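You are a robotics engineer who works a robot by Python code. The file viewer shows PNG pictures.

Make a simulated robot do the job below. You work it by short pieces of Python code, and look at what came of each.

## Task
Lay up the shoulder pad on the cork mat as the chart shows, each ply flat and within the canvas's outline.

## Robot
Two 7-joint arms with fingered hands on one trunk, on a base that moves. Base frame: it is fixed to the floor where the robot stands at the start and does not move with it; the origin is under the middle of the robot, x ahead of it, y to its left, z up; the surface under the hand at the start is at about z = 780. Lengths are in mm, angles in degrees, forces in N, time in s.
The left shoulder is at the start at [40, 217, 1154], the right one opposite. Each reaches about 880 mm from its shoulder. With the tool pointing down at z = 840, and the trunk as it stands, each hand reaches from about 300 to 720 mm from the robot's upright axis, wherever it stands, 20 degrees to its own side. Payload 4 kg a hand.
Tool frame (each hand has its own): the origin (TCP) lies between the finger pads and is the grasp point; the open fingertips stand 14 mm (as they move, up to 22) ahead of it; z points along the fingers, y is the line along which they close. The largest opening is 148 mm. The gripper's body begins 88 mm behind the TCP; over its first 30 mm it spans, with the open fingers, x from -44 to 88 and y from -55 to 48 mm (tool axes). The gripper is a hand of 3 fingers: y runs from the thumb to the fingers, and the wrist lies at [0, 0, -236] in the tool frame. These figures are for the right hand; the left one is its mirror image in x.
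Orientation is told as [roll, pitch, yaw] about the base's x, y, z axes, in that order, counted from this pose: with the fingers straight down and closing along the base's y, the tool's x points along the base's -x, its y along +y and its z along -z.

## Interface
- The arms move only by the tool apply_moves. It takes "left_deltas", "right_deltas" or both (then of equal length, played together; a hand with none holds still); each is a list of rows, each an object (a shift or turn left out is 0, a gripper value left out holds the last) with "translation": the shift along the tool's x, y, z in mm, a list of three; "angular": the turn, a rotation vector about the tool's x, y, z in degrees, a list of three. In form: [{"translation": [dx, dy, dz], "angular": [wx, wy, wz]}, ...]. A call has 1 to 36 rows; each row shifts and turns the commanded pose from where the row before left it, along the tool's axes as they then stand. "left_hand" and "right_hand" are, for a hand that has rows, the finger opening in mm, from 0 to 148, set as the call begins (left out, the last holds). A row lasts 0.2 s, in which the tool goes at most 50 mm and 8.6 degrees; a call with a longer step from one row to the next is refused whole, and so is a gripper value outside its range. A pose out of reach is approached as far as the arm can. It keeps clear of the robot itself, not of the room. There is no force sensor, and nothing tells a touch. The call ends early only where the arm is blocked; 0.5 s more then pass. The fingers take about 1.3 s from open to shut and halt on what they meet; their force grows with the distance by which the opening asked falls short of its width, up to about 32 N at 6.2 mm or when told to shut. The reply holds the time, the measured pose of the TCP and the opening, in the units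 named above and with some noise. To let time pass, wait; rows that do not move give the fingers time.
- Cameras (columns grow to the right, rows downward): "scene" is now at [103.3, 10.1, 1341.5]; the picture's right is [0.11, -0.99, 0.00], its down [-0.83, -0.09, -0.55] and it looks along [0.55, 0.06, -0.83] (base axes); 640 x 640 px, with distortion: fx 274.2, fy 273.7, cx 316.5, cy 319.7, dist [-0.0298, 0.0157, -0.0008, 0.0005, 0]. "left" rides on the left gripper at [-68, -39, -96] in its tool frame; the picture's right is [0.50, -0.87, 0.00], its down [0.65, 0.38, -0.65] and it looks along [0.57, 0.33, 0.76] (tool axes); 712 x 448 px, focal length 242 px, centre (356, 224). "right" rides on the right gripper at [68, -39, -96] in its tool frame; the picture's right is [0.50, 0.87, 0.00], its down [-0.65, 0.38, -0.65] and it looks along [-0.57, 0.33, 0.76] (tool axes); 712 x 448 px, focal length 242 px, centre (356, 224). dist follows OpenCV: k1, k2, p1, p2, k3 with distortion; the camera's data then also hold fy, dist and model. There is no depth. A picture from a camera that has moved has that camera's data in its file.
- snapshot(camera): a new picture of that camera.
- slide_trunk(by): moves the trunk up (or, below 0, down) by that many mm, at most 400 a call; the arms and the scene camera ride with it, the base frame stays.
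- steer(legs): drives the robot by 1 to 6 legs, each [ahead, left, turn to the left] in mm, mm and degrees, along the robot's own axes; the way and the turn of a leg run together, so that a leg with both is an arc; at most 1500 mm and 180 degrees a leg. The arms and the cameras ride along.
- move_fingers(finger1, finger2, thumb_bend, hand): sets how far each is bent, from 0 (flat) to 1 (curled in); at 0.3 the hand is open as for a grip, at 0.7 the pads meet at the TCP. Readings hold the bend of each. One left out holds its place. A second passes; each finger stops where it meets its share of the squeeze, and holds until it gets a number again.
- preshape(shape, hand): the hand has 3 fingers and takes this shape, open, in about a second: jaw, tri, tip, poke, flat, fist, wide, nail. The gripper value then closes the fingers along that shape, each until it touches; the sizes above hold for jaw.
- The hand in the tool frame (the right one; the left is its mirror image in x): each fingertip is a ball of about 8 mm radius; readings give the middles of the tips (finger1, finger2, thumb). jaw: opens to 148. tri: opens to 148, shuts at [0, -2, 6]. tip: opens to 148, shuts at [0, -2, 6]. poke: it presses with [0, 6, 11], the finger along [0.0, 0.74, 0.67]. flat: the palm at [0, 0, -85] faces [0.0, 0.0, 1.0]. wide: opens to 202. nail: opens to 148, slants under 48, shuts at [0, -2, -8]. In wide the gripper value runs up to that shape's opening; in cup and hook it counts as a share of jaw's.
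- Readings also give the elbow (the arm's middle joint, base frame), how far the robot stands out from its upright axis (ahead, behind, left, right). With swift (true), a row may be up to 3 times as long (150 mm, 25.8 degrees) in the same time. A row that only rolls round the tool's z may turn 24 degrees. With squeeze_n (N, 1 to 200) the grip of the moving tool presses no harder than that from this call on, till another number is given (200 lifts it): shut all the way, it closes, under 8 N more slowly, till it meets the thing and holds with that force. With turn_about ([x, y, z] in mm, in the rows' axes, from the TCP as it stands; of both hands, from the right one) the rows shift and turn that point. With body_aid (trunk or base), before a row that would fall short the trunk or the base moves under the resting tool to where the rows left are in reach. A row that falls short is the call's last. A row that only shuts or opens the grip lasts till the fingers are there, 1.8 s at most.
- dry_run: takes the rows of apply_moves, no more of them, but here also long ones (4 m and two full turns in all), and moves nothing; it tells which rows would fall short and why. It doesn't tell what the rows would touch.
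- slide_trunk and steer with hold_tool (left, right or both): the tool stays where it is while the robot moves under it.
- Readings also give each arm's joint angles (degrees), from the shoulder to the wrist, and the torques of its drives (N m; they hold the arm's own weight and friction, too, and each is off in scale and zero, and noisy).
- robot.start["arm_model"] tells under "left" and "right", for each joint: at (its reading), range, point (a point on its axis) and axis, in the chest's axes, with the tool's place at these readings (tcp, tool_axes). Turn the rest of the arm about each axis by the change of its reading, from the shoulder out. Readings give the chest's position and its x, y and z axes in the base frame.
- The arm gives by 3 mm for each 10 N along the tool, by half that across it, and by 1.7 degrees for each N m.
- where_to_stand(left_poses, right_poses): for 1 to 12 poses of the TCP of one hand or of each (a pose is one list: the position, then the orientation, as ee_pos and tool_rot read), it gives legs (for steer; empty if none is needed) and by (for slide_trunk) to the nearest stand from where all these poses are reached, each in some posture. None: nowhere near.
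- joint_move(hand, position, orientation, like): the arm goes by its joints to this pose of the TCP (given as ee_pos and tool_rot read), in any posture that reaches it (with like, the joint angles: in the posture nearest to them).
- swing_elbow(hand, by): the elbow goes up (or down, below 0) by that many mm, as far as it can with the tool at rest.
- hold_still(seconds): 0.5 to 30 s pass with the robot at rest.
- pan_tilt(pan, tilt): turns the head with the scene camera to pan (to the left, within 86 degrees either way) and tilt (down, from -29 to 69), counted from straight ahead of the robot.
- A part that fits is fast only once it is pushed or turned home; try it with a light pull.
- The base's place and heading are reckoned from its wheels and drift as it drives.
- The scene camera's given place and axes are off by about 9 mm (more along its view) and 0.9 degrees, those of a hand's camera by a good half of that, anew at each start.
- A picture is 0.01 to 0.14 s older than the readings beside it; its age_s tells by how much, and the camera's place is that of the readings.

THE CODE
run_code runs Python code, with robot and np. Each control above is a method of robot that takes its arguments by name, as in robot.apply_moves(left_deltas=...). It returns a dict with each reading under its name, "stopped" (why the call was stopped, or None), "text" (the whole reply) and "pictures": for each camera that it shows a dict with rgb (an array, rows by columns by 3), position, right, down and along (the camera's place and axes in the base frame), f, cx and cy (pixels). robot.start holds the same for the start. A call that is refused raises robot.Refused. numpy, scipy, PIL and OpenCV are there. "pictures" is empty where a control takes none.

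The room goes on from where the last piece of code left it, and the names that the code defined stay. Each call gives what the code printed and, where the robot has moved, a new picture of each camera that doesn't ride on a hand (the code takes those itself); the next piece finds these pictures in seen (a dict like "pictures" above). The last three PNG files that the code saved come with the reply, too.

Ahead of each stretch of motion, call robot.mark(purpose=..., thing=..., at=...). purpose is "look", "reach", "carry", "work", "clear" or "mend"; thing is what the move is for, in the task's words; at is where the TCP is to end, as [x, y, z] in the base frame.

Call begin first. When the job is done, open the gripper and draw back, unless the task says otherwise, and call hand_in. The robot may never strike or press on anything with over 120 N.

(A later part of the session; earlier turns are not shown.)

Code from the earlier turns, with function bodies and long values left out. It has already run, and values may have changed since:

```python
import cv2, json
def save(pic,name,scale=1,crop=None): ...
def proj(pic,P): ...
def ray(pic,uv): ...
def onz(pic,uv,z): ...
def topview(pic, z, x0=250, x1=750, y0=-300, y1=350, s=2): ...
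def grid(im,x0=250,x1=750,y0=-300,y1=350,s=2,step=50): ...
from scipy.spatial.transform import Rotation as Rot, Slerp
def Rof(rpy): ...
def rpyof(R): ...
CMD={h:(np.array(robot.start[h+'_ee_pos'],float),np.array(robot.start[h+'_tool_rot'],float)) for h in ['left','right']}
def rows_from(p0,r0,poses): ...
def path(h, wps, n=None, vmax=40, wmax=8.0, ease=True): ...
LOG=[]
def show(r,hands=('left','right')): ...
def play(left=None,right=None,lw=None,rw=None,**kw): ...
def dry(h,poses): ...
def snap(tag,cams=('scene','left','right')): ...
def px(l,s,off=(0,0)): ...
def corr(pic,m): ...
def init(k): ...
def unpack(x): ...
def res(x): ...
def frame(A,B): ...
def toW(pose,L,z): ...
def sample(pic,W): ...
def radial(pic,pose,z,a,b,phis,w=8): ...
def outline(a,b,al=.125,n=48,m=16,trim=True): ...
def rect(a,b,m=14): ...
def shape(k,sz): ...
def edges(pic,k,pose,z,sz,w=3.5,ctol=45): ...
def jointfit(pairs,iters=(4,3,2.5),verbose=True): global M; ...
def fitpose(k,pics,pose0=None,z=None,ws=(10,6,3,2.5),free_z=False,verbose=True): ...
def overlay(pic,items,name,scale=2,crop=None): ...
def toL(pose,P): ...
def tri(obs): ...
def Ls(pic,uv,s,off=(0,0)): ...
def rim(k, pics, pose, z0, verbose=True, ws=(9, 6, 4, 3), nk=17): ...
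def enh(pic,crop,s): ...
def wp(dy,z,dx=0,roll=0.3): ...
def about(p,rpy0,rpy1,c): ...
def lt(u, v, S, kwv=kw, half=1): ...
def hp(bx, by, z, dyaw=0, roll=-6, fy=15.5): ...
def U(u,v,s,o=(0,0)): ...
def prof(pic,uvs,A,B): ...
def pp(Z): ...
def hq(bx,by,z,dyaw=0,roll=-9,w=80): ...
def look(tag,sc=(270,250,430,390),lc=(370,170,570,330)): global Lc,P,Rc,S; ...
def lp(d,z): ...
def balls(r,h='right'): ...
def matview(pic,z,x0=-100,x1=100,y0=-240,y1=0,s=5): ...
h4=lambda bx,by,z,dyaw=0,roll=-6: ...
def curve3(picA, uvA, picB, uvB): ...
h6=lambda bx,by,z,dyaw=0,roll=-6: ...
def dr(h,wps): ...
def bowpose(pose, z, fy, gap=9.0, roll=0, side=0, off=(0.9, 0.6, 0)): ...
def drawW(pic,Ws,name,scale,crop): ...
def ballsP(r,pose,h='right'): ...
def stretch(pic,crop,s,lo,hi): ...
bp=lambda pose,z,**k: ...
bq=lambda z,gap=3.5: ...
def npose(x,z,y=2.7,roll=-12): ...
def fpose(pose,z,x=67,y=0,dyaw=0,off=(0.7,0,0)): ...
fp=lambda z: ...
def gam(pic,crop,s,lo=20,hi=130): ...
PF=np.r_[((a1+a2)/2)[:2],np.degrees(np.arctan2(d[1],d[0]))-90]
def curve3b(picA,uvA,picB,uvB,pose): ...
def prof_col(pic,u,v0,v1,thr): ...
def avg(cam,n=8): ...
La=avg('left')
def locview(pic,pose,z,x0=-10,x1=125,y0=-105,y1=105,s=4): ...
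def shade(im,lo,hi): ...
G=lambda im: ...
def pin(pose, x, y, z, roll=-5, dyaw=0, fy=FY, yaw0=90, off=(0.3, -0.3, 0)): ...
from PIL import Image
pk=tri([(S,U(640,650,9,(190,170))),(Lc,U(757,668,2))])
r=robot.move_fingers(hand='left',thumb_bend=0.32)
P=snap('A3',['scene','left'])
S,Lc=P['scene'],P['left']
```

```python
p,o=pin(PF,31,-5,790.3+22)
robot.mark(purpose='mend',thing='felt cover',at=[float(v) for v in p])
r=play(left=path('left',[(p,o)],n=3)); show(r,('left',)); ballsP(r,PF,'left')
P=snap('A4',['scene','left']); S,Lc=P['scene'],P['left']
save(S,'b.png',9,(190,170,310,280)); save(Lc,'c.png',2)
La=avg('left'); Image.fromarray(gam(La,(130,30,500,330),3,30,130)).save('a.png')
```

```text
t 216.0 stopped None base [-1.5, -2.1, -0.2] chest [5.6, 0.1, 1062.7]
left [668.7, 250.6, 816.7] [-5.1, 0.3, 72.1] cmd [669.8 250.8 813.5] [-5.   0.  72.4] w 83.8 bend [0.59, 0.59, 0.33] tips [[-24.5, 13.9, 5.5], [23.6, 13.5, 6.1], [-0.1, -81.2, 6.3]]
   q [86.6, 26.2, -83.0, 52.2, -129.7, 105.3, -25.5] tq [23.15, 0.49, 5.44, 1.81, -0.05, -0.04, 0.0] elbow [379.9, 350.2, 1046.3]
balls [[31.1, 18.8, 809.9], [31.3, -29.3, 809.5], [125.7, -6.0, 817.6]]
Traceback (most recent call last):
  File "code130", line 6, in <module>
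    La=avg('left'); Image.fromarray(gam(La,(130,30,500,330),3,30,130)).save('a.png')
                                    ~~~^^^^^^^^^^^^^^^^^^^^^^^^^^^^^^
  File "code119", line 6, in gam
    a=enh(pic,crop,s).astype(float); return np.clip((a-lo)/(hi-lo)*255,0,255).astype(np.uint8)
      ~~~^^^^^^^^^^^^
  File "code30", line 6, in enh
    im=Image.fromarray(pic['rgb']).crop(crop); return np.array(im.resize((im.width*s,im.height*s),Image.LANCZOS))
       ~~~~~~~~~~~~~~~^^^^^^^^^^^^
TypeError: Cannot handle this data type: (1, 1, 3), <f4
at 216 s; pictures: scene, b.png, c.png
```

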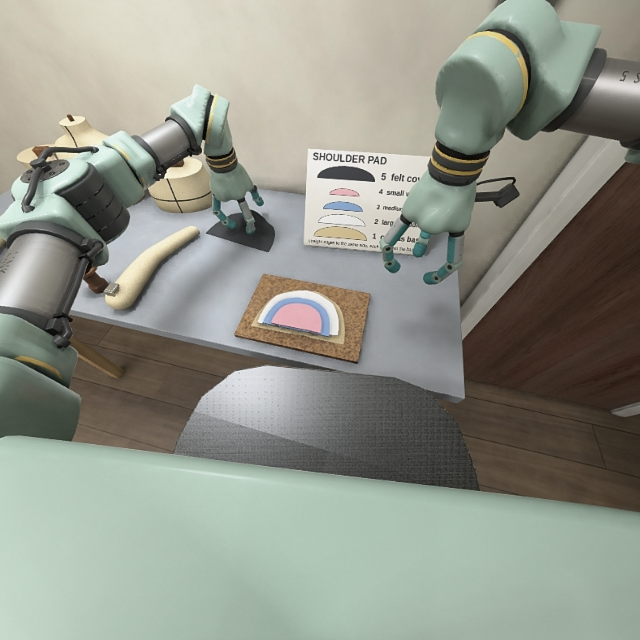

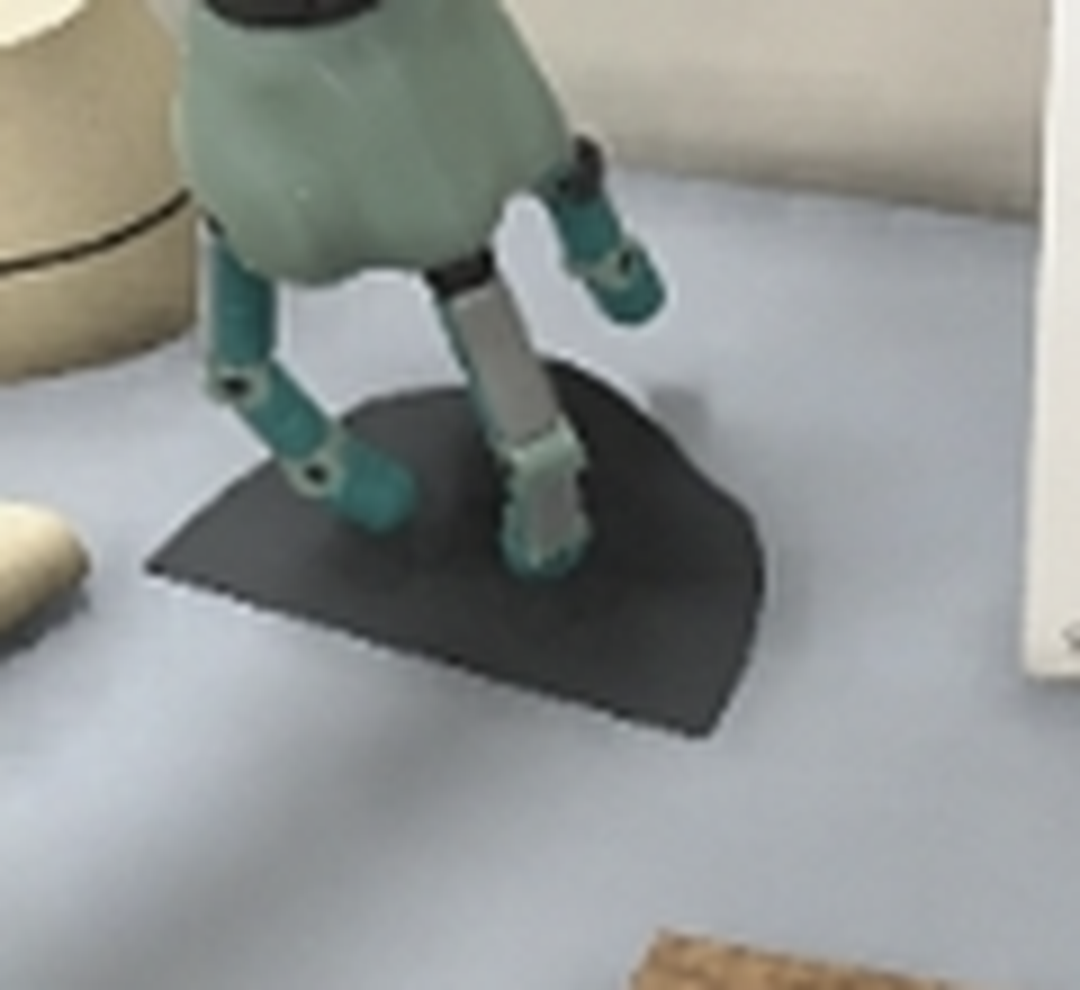

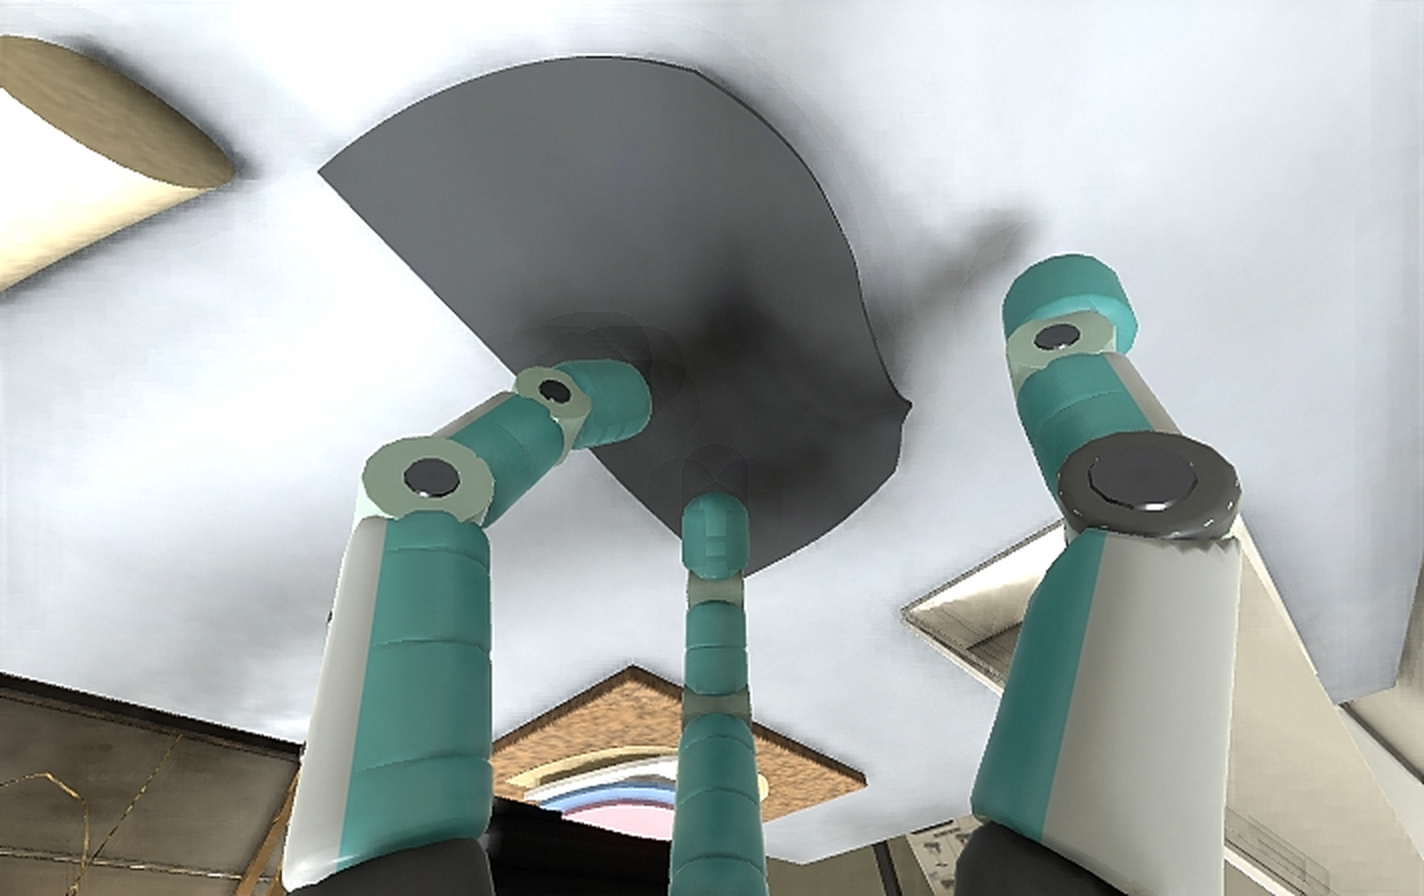

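```python
pk=tri([(S,U(553,358,9,(190,170))),(Lc,U(911,403,2))]); print('apex',toL(PF,pk),pk)
for (a,b) in [((755,522),(897,470)),((358,398),(697,68)),((145,568),(318,171)),((707,738),(748,575))]:
    p=tri([(S,U(*a,9,(190,170))),(Lc,U(*b,2))]); print(toL(PF,p).round(1),p.round(1))
def gamf(pic,crop,s,lo,hi):
    a=pic['rgb'][crop[1]:crop[3],crop[0]:crop[2]].astype(np.float32).mean(2)
    a=cv2.resize(a,None,fx=s,fy=s,interpolation=cv2.INTER_CUBIC)
    return np.clip((a-lo)/(hi-lo)*255,0,255).astype(np.uint8)
La=avg('left'); Sa=avg('scene',12)
Image.fromarray(gamf(La,(150,20,470,300),4,35,115)).save('a.png')
Image.fromarray(gamf(Sa,(200,200,285,260),14,25,95)).save('b.png')
```

```text
apex [90.39 -6.76] [712.32 235.67 825.48]
[ 86.2 -68. ] [689.7 178.6 787.4]
[83.5 66.8] [728.  307.9 793.2]
[ 0.6 93.1] [657.  358.1 781.8]
[  8.3 -96.4] [606.9 175.2 780.1]
at 216 s; pictures: a.png, b.png
```

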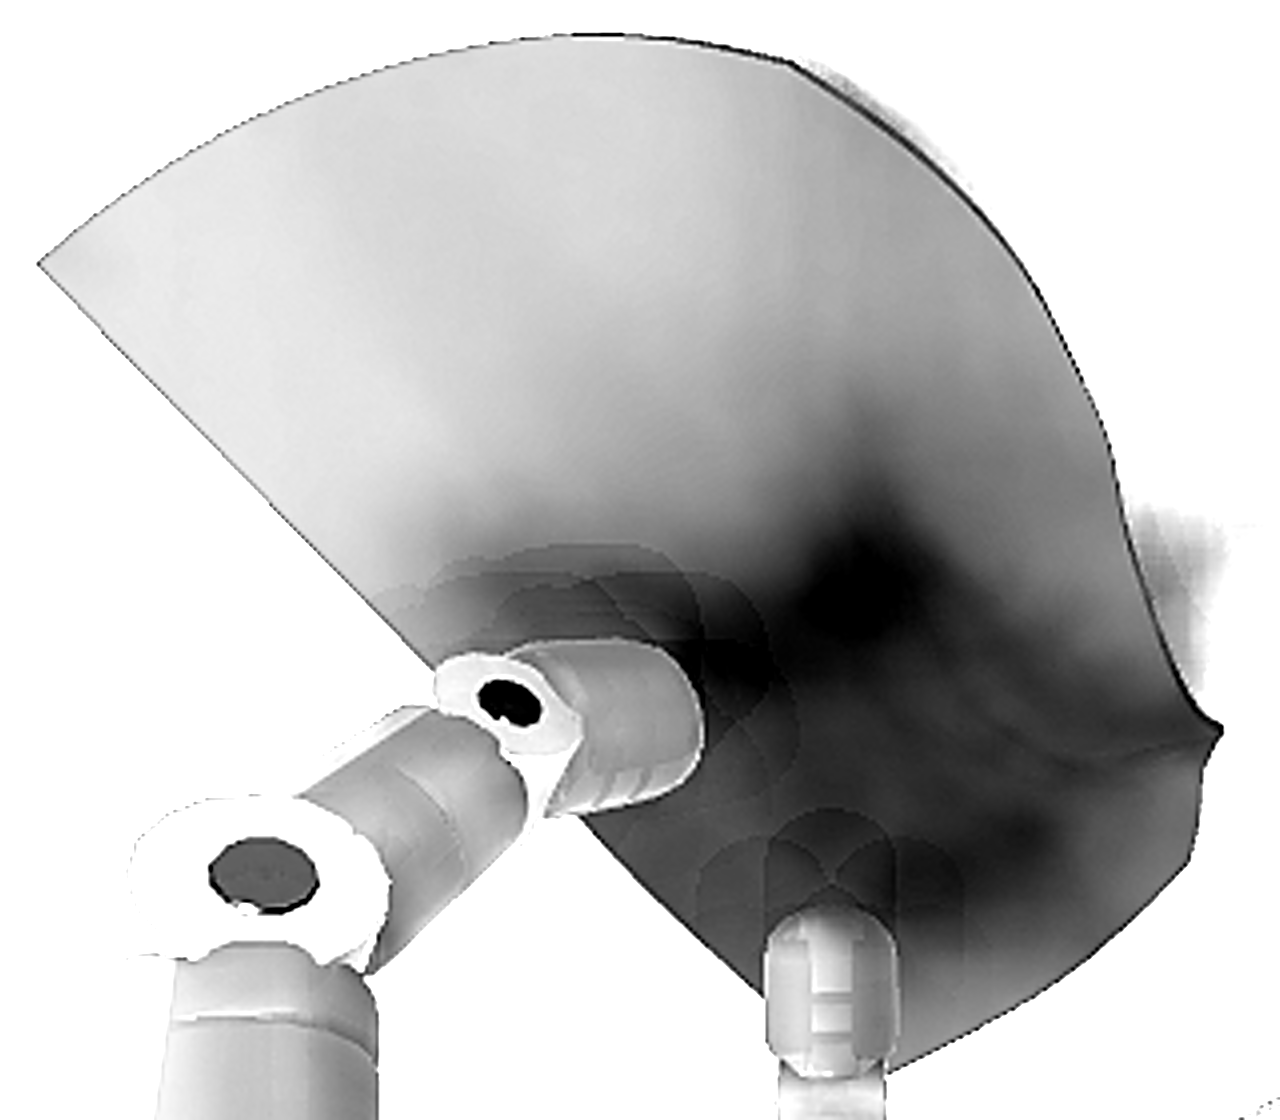

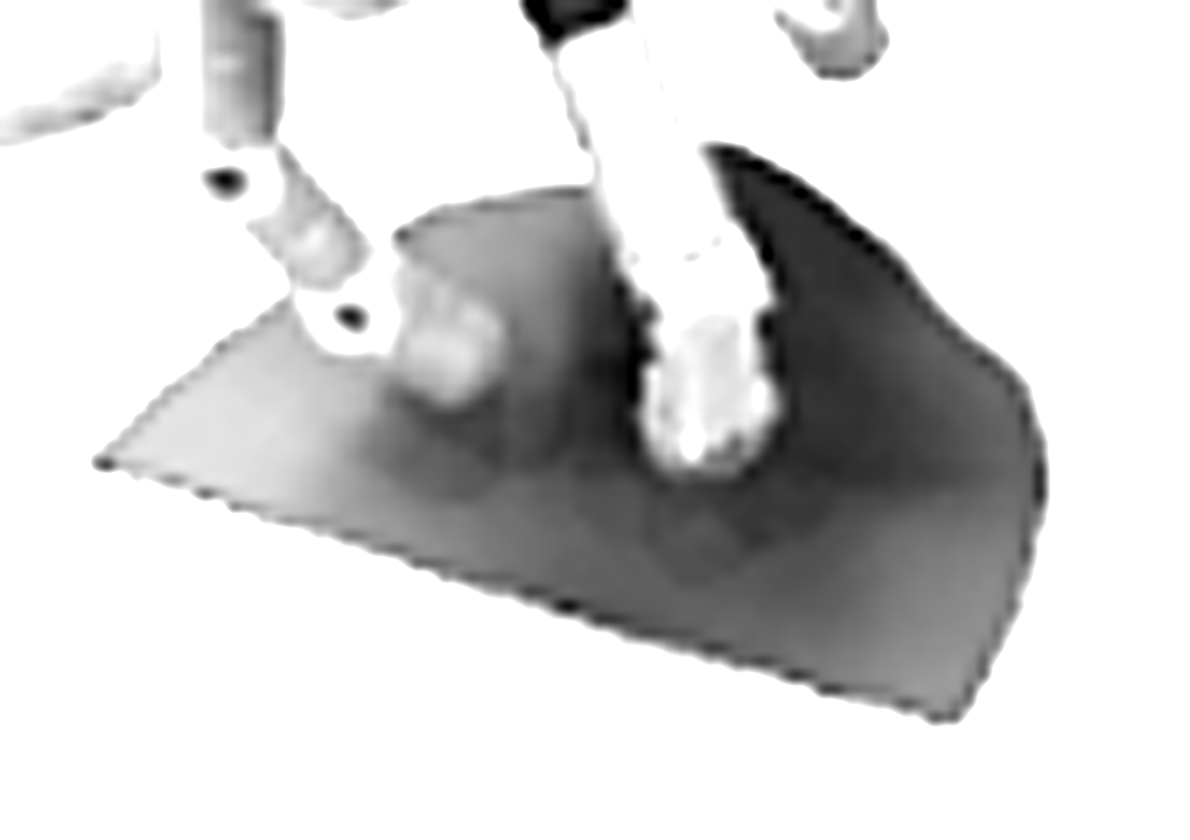

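```python
robot.mark(purpose='look',thing='felt cover',at=[440,-125,935])
r=play(right=[CMD['right']],rw=148); show(r,('right',))
P=snap('A5'); S,Lc,Rc=P['scene'],P['left'],P['right']
save(Rc,'a.png',2)
save(Rc,'b.png',9,(130,240,260,340))
```

```text
t 217.4 stopped None base [-1.5, -2.1, -0.2] chest [5.5, 0.2, 1062.7]
right [438.4, -124.2, 936.7] [-0.1, 0.0, 71.8] cmd [ 440. -125.  935.] [-0.  0. 72.] w 148.0 bend [0.3, 0.3, 0.3] tips [[70.9, 40.4, 6.4], [-71.4, 40.5, 5.9], [-0.4, -82.0, 5.8]]
   q [104.0, 33.1, -87.3, 111.5, -114.7, 116.8, 58.4] tq [17.45, -0.78, 8.6, -0.22, 0.0, -0.22, 0.16] elbow [352.3, -388.1, 1143.2]
at 217 s; pictures: scene, a.png, b.png
```

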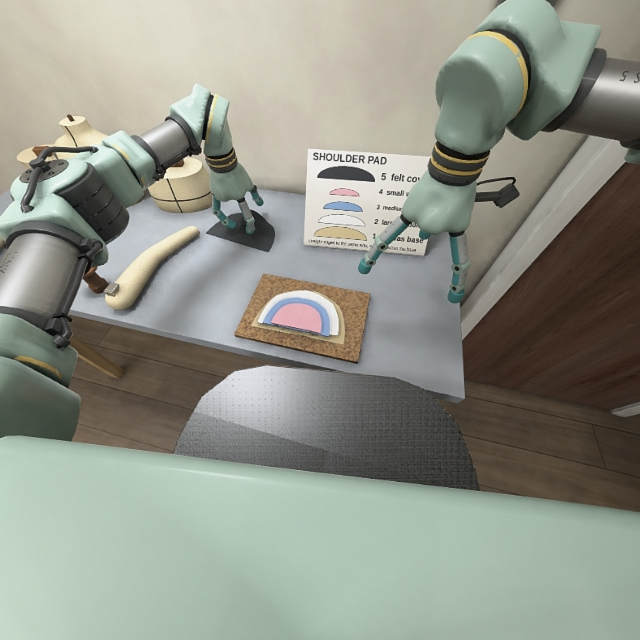

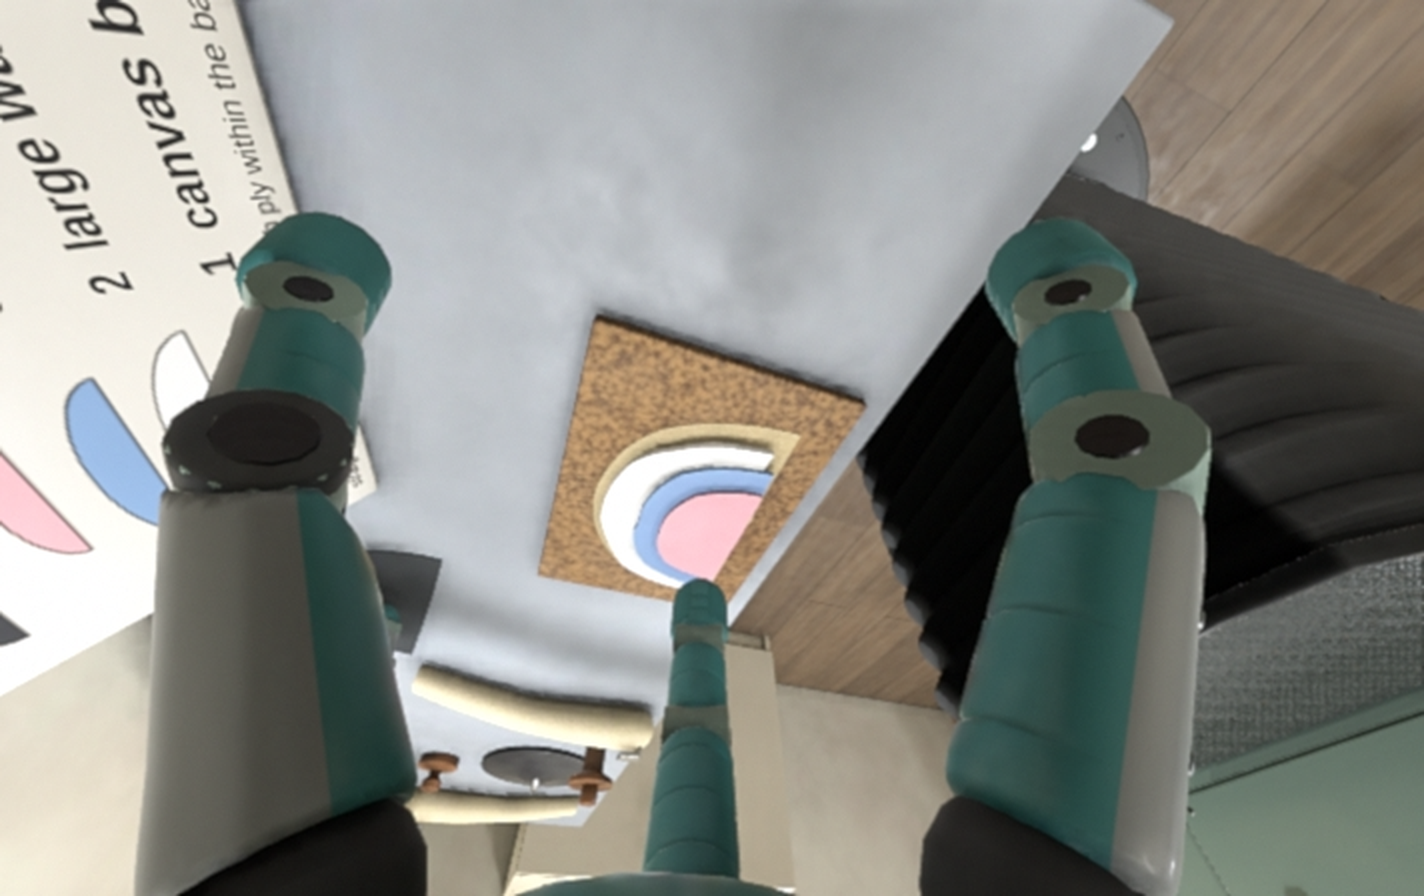

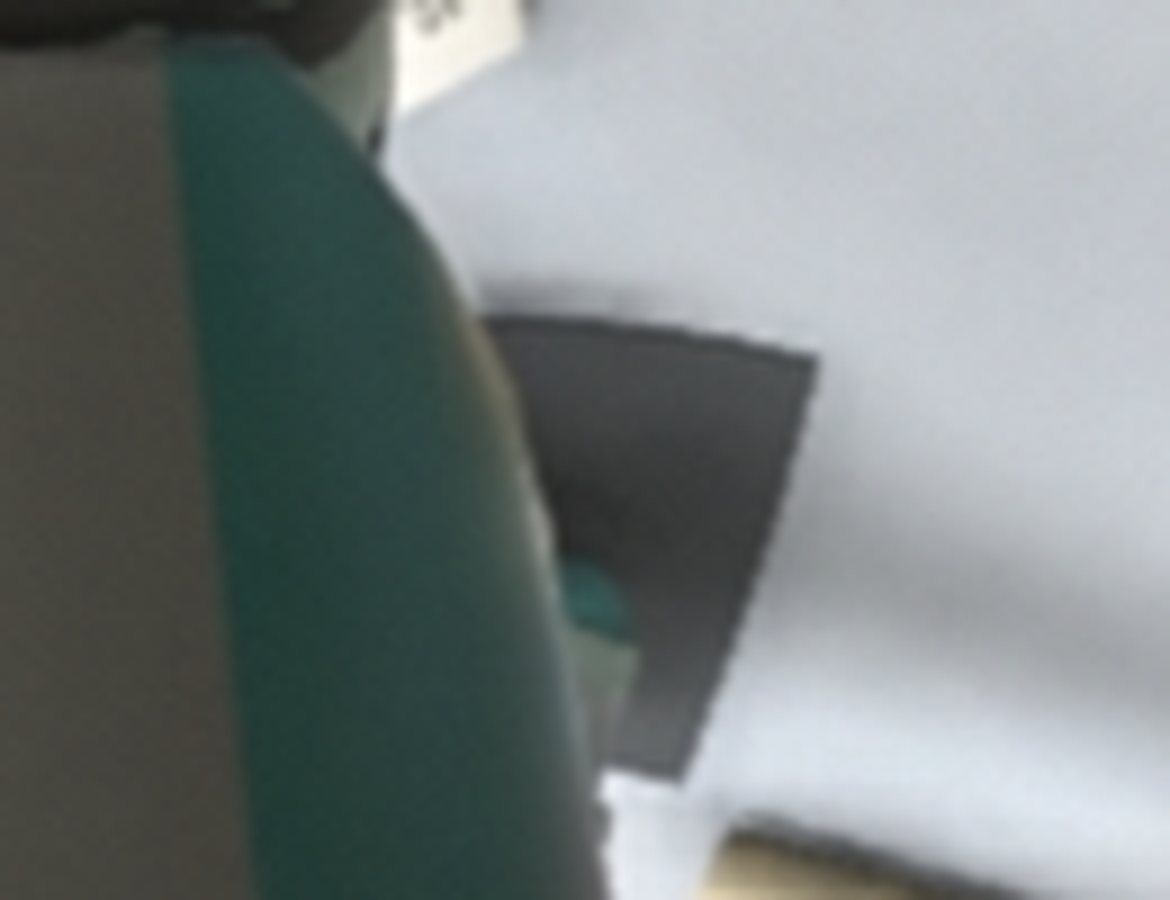

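```python
from skimage import measure
```

```text
Traceback (most recent call last):
  File "code133", line 1, in <module>
    from skimage import measure
ModuleNotFoundError: No module named 'skimage'
at 217 s; pictures: none, as the robot has not moved
```

```python
def darkcont(pic,crop,s,thr):
    a=pic['rgb'][crop[1]:crop[3],crop[0]:crop[2]].astype(np.float32)
    a=cv2.resize(a,None,fx=s,fy=s,interpolation=cv2.INTER_CUBIC)
    m=((a.max(2)<thr)&(a[...,1]-a[...,0]<14)).astype(np.uint8)
    m=cv2.morphologyEx(m,cv2.MORPH_OPEN,np.ones((s+1,s+1),np.uint8))
    cs,_=cv2.findContours(m,cv2.RETR_EXTERNAL,cv2.CHAIN_APPROX_NONE); c=max(cs,key=cv2.contourArea)[:,0]
    return (c+.5)/s-.5+np.array(crop[:2])
cS=darkcont(Sa,(200,200,285,260),10,118); cL=darkcont(La,(150,20,470,300),3,125)
def seg(c,a,b):
    i=np.argmin(np.linalg.norm(c-a,axis=1)); j=np.argmin(np.linalg.norm(c-b,axis=1))
    s1=np.roll(c,-i,0)[:(j-i)%len(c)+1]; s2=np.roll(c,-j,0)[:(i-j)%len(c)+1][::-1]
    return s1,s2
o=(200,200)
A1=min(seg(cS,U(100,462,14,o),U(285,298,14,o)),key=len); A2=min(seg(cS,U(405,232,14,o),U(585,188,14,o)),key=len); A3=min(seg(cS,U(712,146,14,o),U(955,718,14,o)),key=len)
B1=min(seg(cL,U(318,171,2),U(911,403,2)),key=lambda s:s[:,1].mean()); B2=min(seg(cL,U(911,403,2),U(750,574,2)),key=len)
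print(len(A1),len(A2),len(A3),len(B1),len(B2))
for A,B,n in ((A1,B1,6),(A2,B1,7),(A3,B2,16)):
    idx=np.linspace(0,len(A)-1,n).astype(int); print(np.round(curve3b(Sa,A[idx],La,B[::4],PF),1))
```

```text
150 139 488 1350 327
[[  3.7  94.4 779.2   0.9]
 [ 13.5  93.3 781.2   0.4]
 [ 24.6  92.  782.4   1.2]
 [ 35.6  89.7 783.2   1.2]
 [ 45.6  87.1 783.7   1.4]
 [ 55.2  83.7 784.3   0.9]]
[[ 78.2  70.7 789.6   0.4]
 [ 83.7  66.1 791.8   1.8]
 [ 88.3  61.8 791.2   1.1]
 [ 91.9  56.4 792.    0.6]
 [ 94.7  50.3 793.4   0.6]
 [ 95.7  42.9 795.5   0. ]
 [ 97.1  37.1 795.3   0.8]]
[[ 65.8 -20.7 841.2   0. ]
 [ 72.1 -24.9 835.2   0.1]
 [ 77.4 -29.7 828.5   0.3]
 [ 80.2 -36.4 820.9   0.1]
 [ 88.3 -39.3 810.3   0. ]
 [ 82.3 -49.8 807.6   0. ]
 [ 81.4 -57.8 801.    0.3]
 [ 93.3 -58.5 785.    0.1]
 [ 78.5 -72.3 789.4   0.2]
 [ 70.  -79.3 787.3   0.2]
 [ 59.7 -84.7 786.3   0. ]
 [ 47.9 -89.  786.    0.2]
 [ 37.5 -92.1 784.7   0.3]
 [ 26.4 -94.5 783.6   0.5]
 [ 14.7 -96.3 783.2   0.4]
 [  6.1 -93.8 778.9  37.6]]
at 217 s; pictures: none, as the robot has not moved
```

```python
def tp(pose,x,y,z,tau=0,dyaw=0,yaw0=30,off=(1.0,0.2,-3.0)):
    # middle of the three finger balls at ply-local (x,y), height z; tool tilted by tau towards the ply's apex
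    Rr=Rot.from_euler('z',pose[2]+dyaw,degrees=True)*Rot.from_euler('y',-tau,degrees=True)*Rot.from_euler('z',yaw0,degrees=True)
    rpy=Rr.as_euler('xyz',degrees=True)
    return (toW(pose,[x,y],z)-Rof(rpy)@np.array([0,0,6.])+np.array(off),rpy)
for tau in (0,5,10,15):
    print('tau',tau,np.round(tp(PF,100,-6,830,tau)[0]),np.round(tp(PF,100,-6,830,tau)[1],1))
    dr('left',[tp(PF,70,-6,845,tau),tp(PF,100,-6,832,tau),tp(PF,85,-6,795,tau)])
print(robot.start['arm_model']['left'])
```

```text
tau 0 [723. 234. 833.] [ 0.   0.  12.4]
17 left hand would fall short: row 13, 14, 15 (row 13: the arm is stretched; short by 3.0 mm and 0.0 degrees; no clear posture reaches the last pose from here; it does with the base 100.0 mm ahead and 0.0 to the left; it does with the tool turned by [6.0, -29.0, 0.0] degrees about the base axes; with body_aid the robot looks for a place from which the rows are in reach) | left fingertips at the last pose, as now bent (bas
tau 5 [722. 234. 833.] [-2.5 -4.3 12.5]
17 left hand would fall short: row 15 (row 15: the arm is stretched; short by 19.0 mm and 0.0 degrees; another posture of the arm reaches the last pose; with body_aid the robot looks for a place from which the rows are in reach) | left fingertips at the last pose, as now bent (base frame): [[728.0, 257.0, 797.0], [681.0, 247.0, 793.0], [725.0, 159.0, 799.0]]
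tau 10 [722. 234. 833.] [-5.  -8.6 12.8]
17 every row is in reach | left fingertips at the last pose, as now bent (base frame): [[728.0, 257.0, 798.0], [682.0, 246.0, 791.0], [725.0, 159.0, 803.0]]
tau 15 [721. 234. 833.] [ -7.6 -13.   13.2]
17 every row is in reach | left fingertips at the last pose, as now bent (base frame): [[728.0, 257.0, 799.0], [682.0, 246.0, 788.0], [724.0, 159.0, 806.0]]
{'at': [97.36, 60.32, -78.85, 104.64, -131.77, 134.23, -94.01], 'range': [[-66.0, 170.0], [-23.0, 147.0], [-147.0, 147.0], [2.0, 144.0], [-164.0, 164.0], [-164.0, 164.0], [-172.0, 172.0]], 'point': [[35.0, 144.9, 1.2], [35.0, 215.0, 1.3], [88.8, 310.2, 8.6], [238.9, 517.7, 34.8], [318.9, 477.9, 63.6], [445.2, 347.6, 116.0], [445.6, 347.7, 61.0]], 'axis': [[0.0, -1.0, -0.0013], [-0.1323, -0.0013, 0.9912], [-0.4908, -0.8687, -0.0667], [0.2964, -0.0945, -0.9504], [-0.6687, 0.69, -0.2771], [-0.065, 0.8631, 0.5009], [-0.0077, -0.0014, 1.0]], 'slides': [False, False, False, False, False, False, False], 'tcp': [447.0, 347.9, -119.7], 'tool_axes': [[-1.0, -0.0006, -0.0077], [-0.0006, 1.0, 0.0014], [0.0077, 0.0014, -1.0]]}
at 217 s; pictures: scene
```

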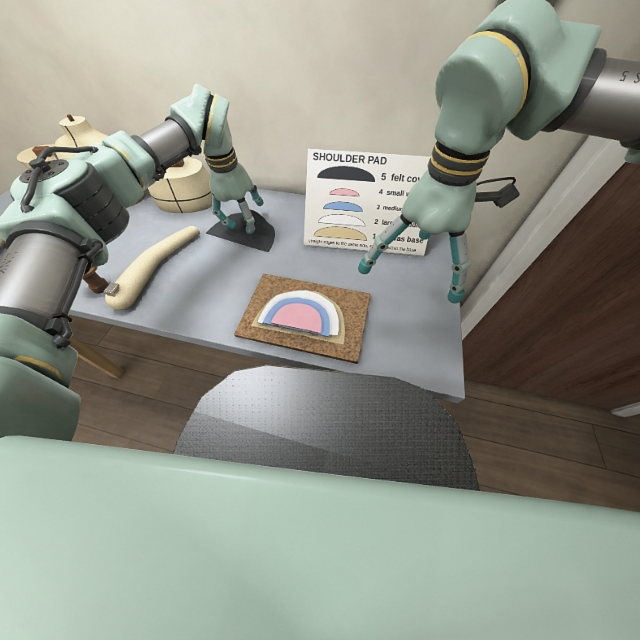

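```python
W3=tp(PF,100,-6,838,10)
robot.mark(purpose='mend',thing='felt cover',at=[float(v) for v in W3[0]])
ps=[tp(PF,58,-6,836,5,54),tp(PF,68,-6,850,6,46)]+[None]
CM=CMD['left']; CMD['left']=ps[1]
rest=path('left',[tp(PF,90,-6,853,9,15),W3],wmax=7.5,ease=True); CMD['left']=CM
ps=ps[:2]+rest; print(len(ps)); 
rr=robot.dry_run(left_deltas=rows_from(*CMD['left'],ps)); print(rr['text'][:200])
r=play(left=ps,lw=36,squeeze_n=12); show(r,('left',)); ballsP(r,PF,'left')
P=snap('B0',['scene','left']); S,Lc=P['scene'],P['left']
save(S,'b.png',9,(190,170,310,280)); save(Lc,'c.png',2)
```

```text
9
every row is in reach
left fingertips at the last pose, as now bent (base frame): [[742.0, 252.0, 841.0], [696.0, 242.0, 834.0], [739.0, 155.0, 846.0]]
t 220.5 stopped None base [-1.5, -2.1, -0.2] chest [5.6, 0.1, 1062.7]
left [720.0, 235.3, 845.1] [-4.8, -8.5, 12.7] cmd [721.7 234.  840.9] [-5.  -8.6 12.8] w 37.1 bend [0.61, 0.61, 0.6] tips [[-21.4, 13.0, 5.9], [22.0, 12.9, 6.3], [0.6, -26.1, 5.5]]
   q [91.4, 15.3, -88.8, 29.3, -120.3, 98.3, -93.7] tq [24.23, 0.19, 3.66, 0.89, 0.1, -0.06, -0.05] elbow [399.6, 283.8, 1071.9]
balls [[110.7, 17.2, 841.4], [73.8, -4.6, 834.6], [111.1, -27.7, 841.8]]
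at 220 s; pictures: scene, b.png, c.png
```

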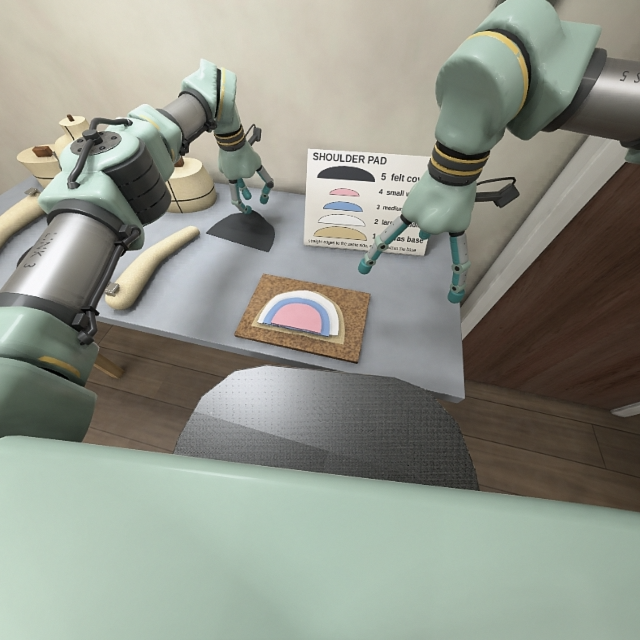

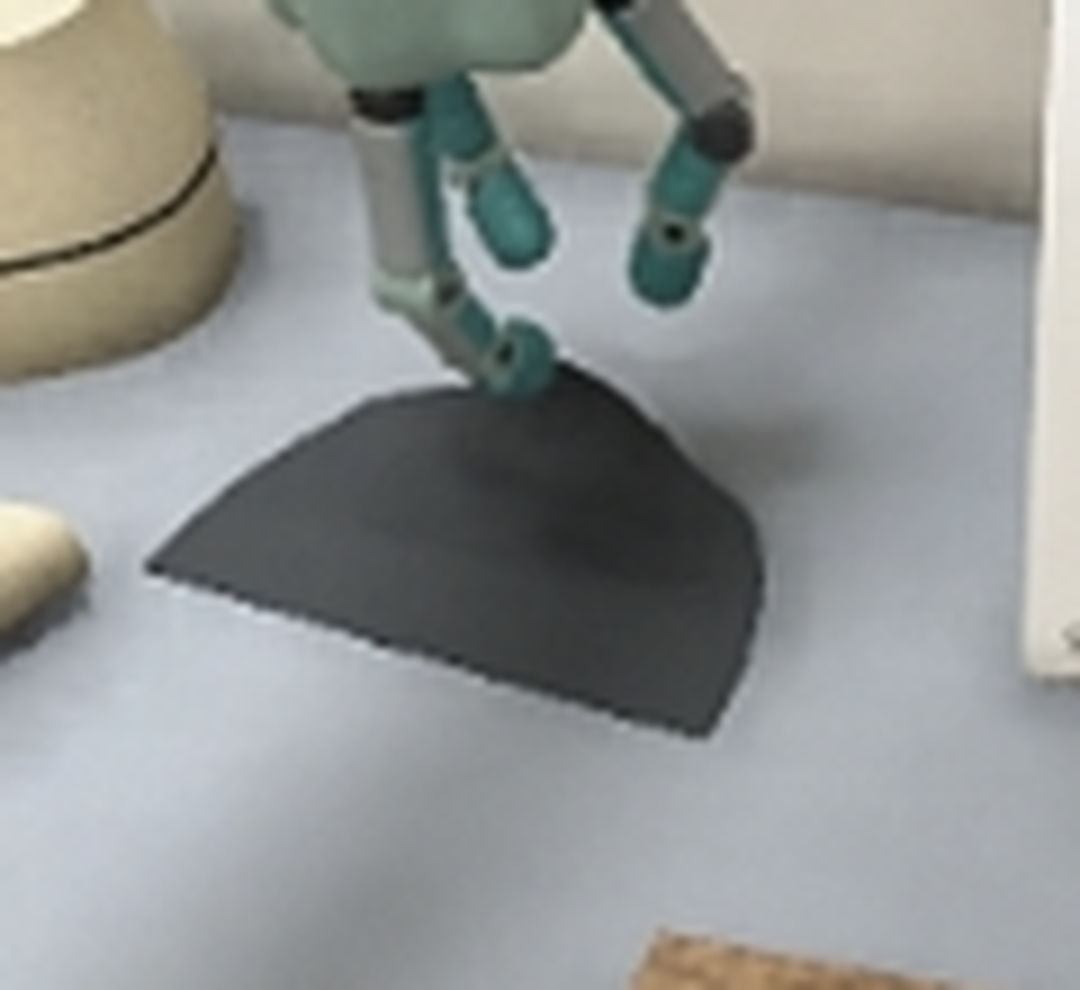

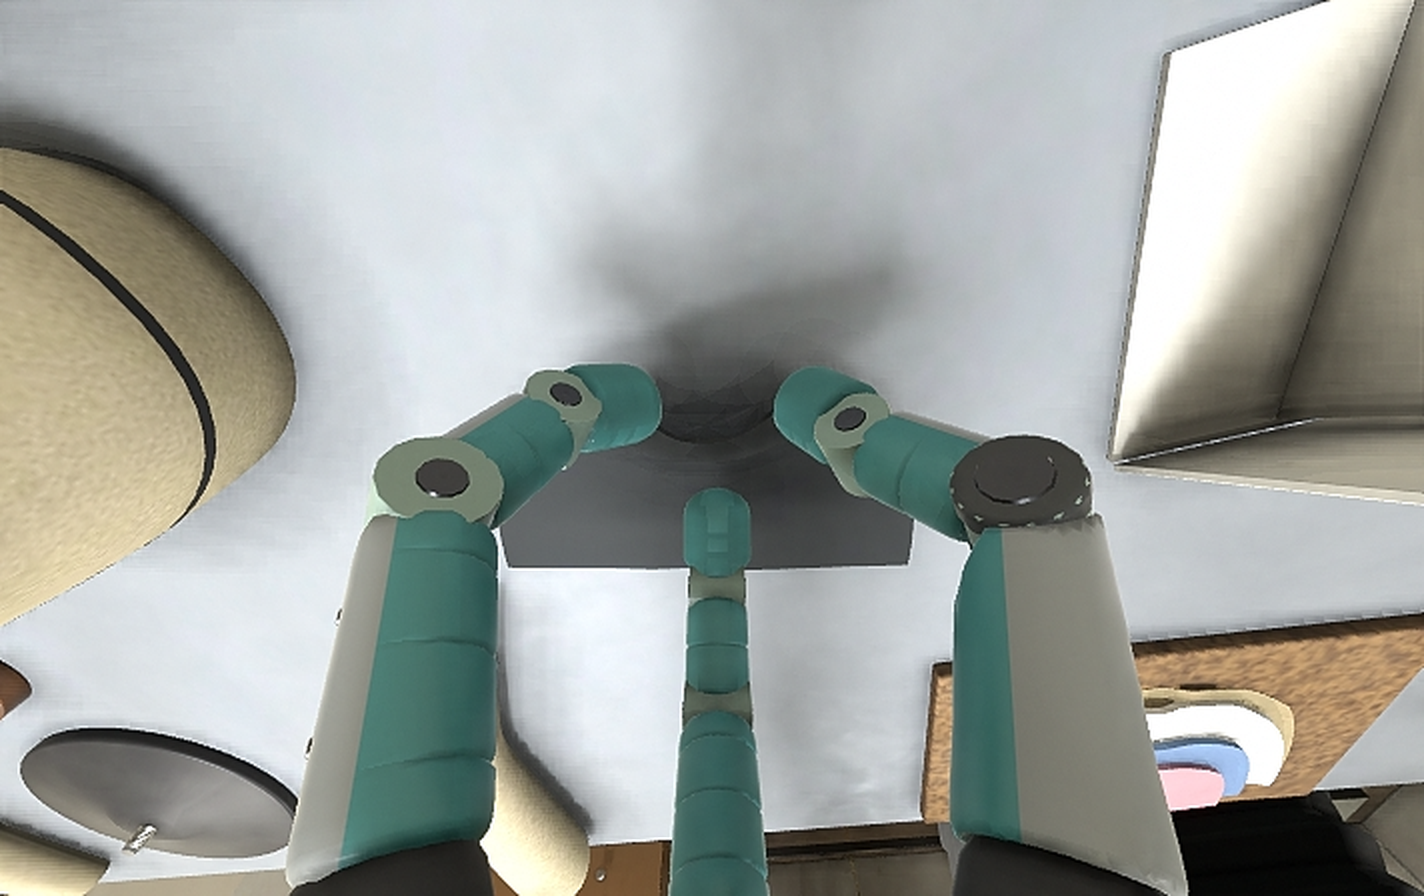

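```python
pk=tri([(S,U(555,360,9,(190,170))),(Lc,U(712,442,2))]); print('apex',toL(PF,pk),pk)
for (a,b) in [((145,568),(510,566)),((707,738),(908,564))]:
    p=tri([(S,U(*a,9,(190,170))),(Lc,U(*b,2))]); print(toL(PF,p).round(1),p.round(1))
La2=avg('left'); Sa2=avg('scene',12)
Image.fromarray(gamf(La2,(240,160,470,300),5,35,125)).save('a.png')
Image.fromarray(gamf(Sa2,(200,200,285,260),14,35,100)).save('b.png')
```

```text
apex [89.53 -4.39] [712.22 238.19 821.12]
[-0.  91.9] [656.  357.1 782.8]
[  1.6 -97. ] [600.4 176.5 783.2]
at 220 s; pictures: a.png, b.png
```

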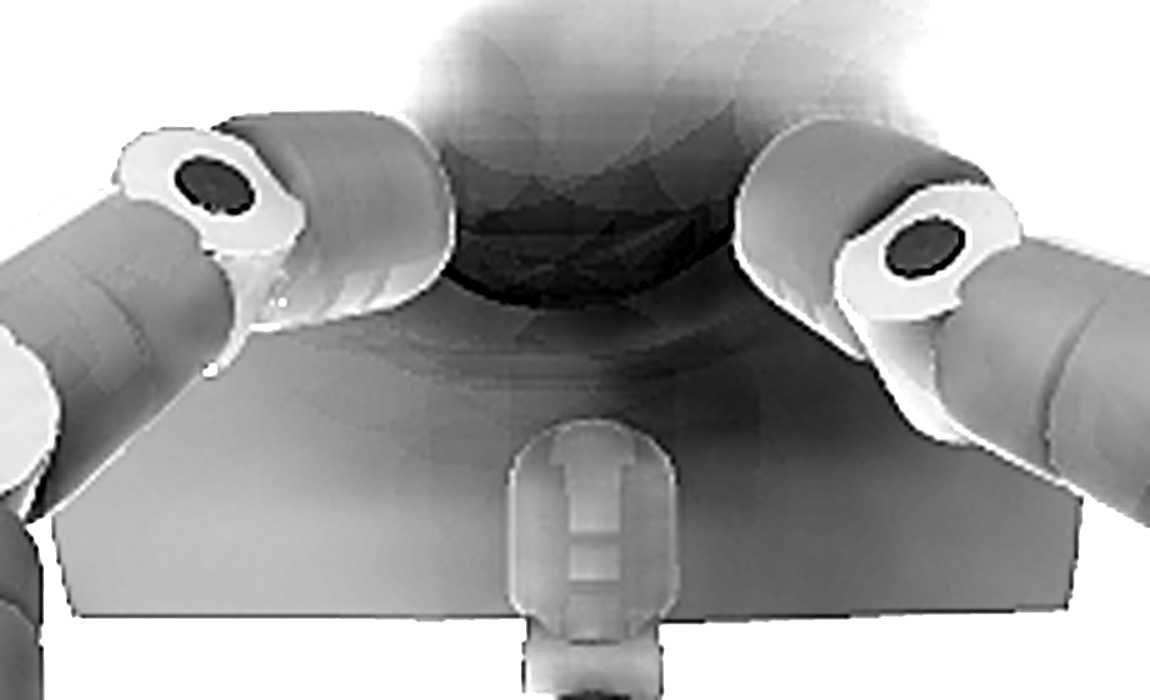

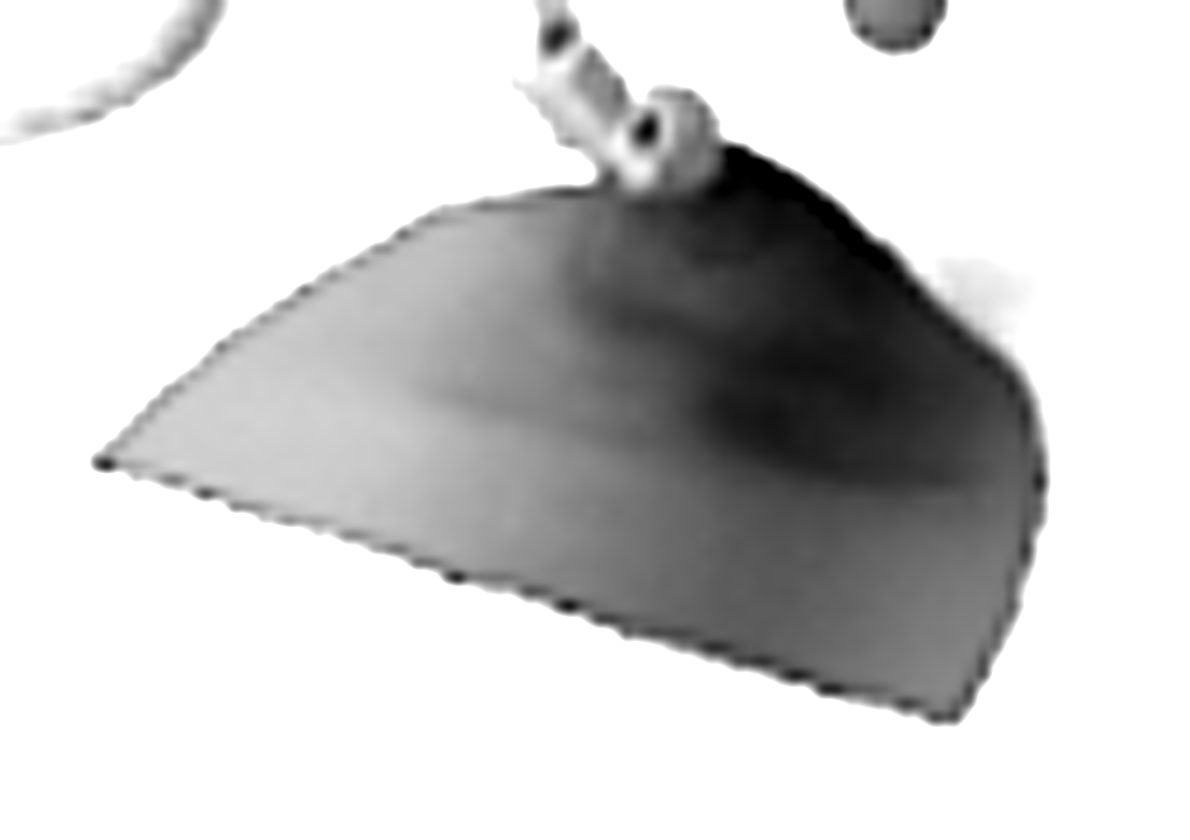

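```python
wps=[tp(PF,101,-4.5,815,12.5),tp(PF,98,-4.5,801,12.5),tp(PF,88,-4.5,797.5,9),tp(PF,78,-4.5,795.2,6)]
ps=path('left',wps,vmax=12); print(len(ps))
rr=robot.dry_run(left_deltas=rows_from(*CMD['left'],ps)); print(rr['text'][:300])
if rr['text'].startswith('every'):
    robot.mark(purpose='mend',thing='felt cover',at=[float(v) for v in wps[-1][0]])
    r=robot.move_fingers(hand='left',finger1=0.655,finger2=0.52,thumb_bend=0.655); ballsP(r,PF,'left')
    r=play(left=ps); show(r,('left',)); ballsP(r,PF,'left')
    P=snap('B1',['scene','left']); S,Lc=P['scene'],P['left']
    save(S,'b.png',9,(190,170,310,280)); save(Lc,'c.png',2)
```

```text
6
every row is in reach
left fingertips at the last pose, as now bent (base frame): [[720.0, 259.0, 797.0], [678.0, 250.0, 793.0], [707.0, 216.0, 798.0]]
balls [[107.0, 10.0, 840.8], [58.9, -4.4, 832.5], [106.9, -19.1, 839.9]]
t 223.3 stopped None base [-1.5, -2.1, -0.2] chest [5.6, 0.1, 1062.7]
left [701.2, 243.0, 802.4] [-3.1, -5.3, 12.6] cmd [701.6 242.  798.2] [-3.  -5.2 12.5] w 14.8 bend [0.65, 0.52, 0.65] tips [[-14.6, 8.6, 5.8], [35.7, 19.8, 5.9], [0.2, -16.4, 6.6]]
   q [88.0, 18.0, -90.1, 34.6, -120.3, 97.8, -90.9] tq [23.12, 0.29, 3.99, 1.0, 0.02, -0.09, -0.05] elbow [395.9, 301.3, 1050.8]
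balls [[86.5, 11.6, 797.5], [37.6, -3.9, 792.2], [86.3, -17.4, 796.7]]
at 223 s; pictures: scene, b.png, c.png
```

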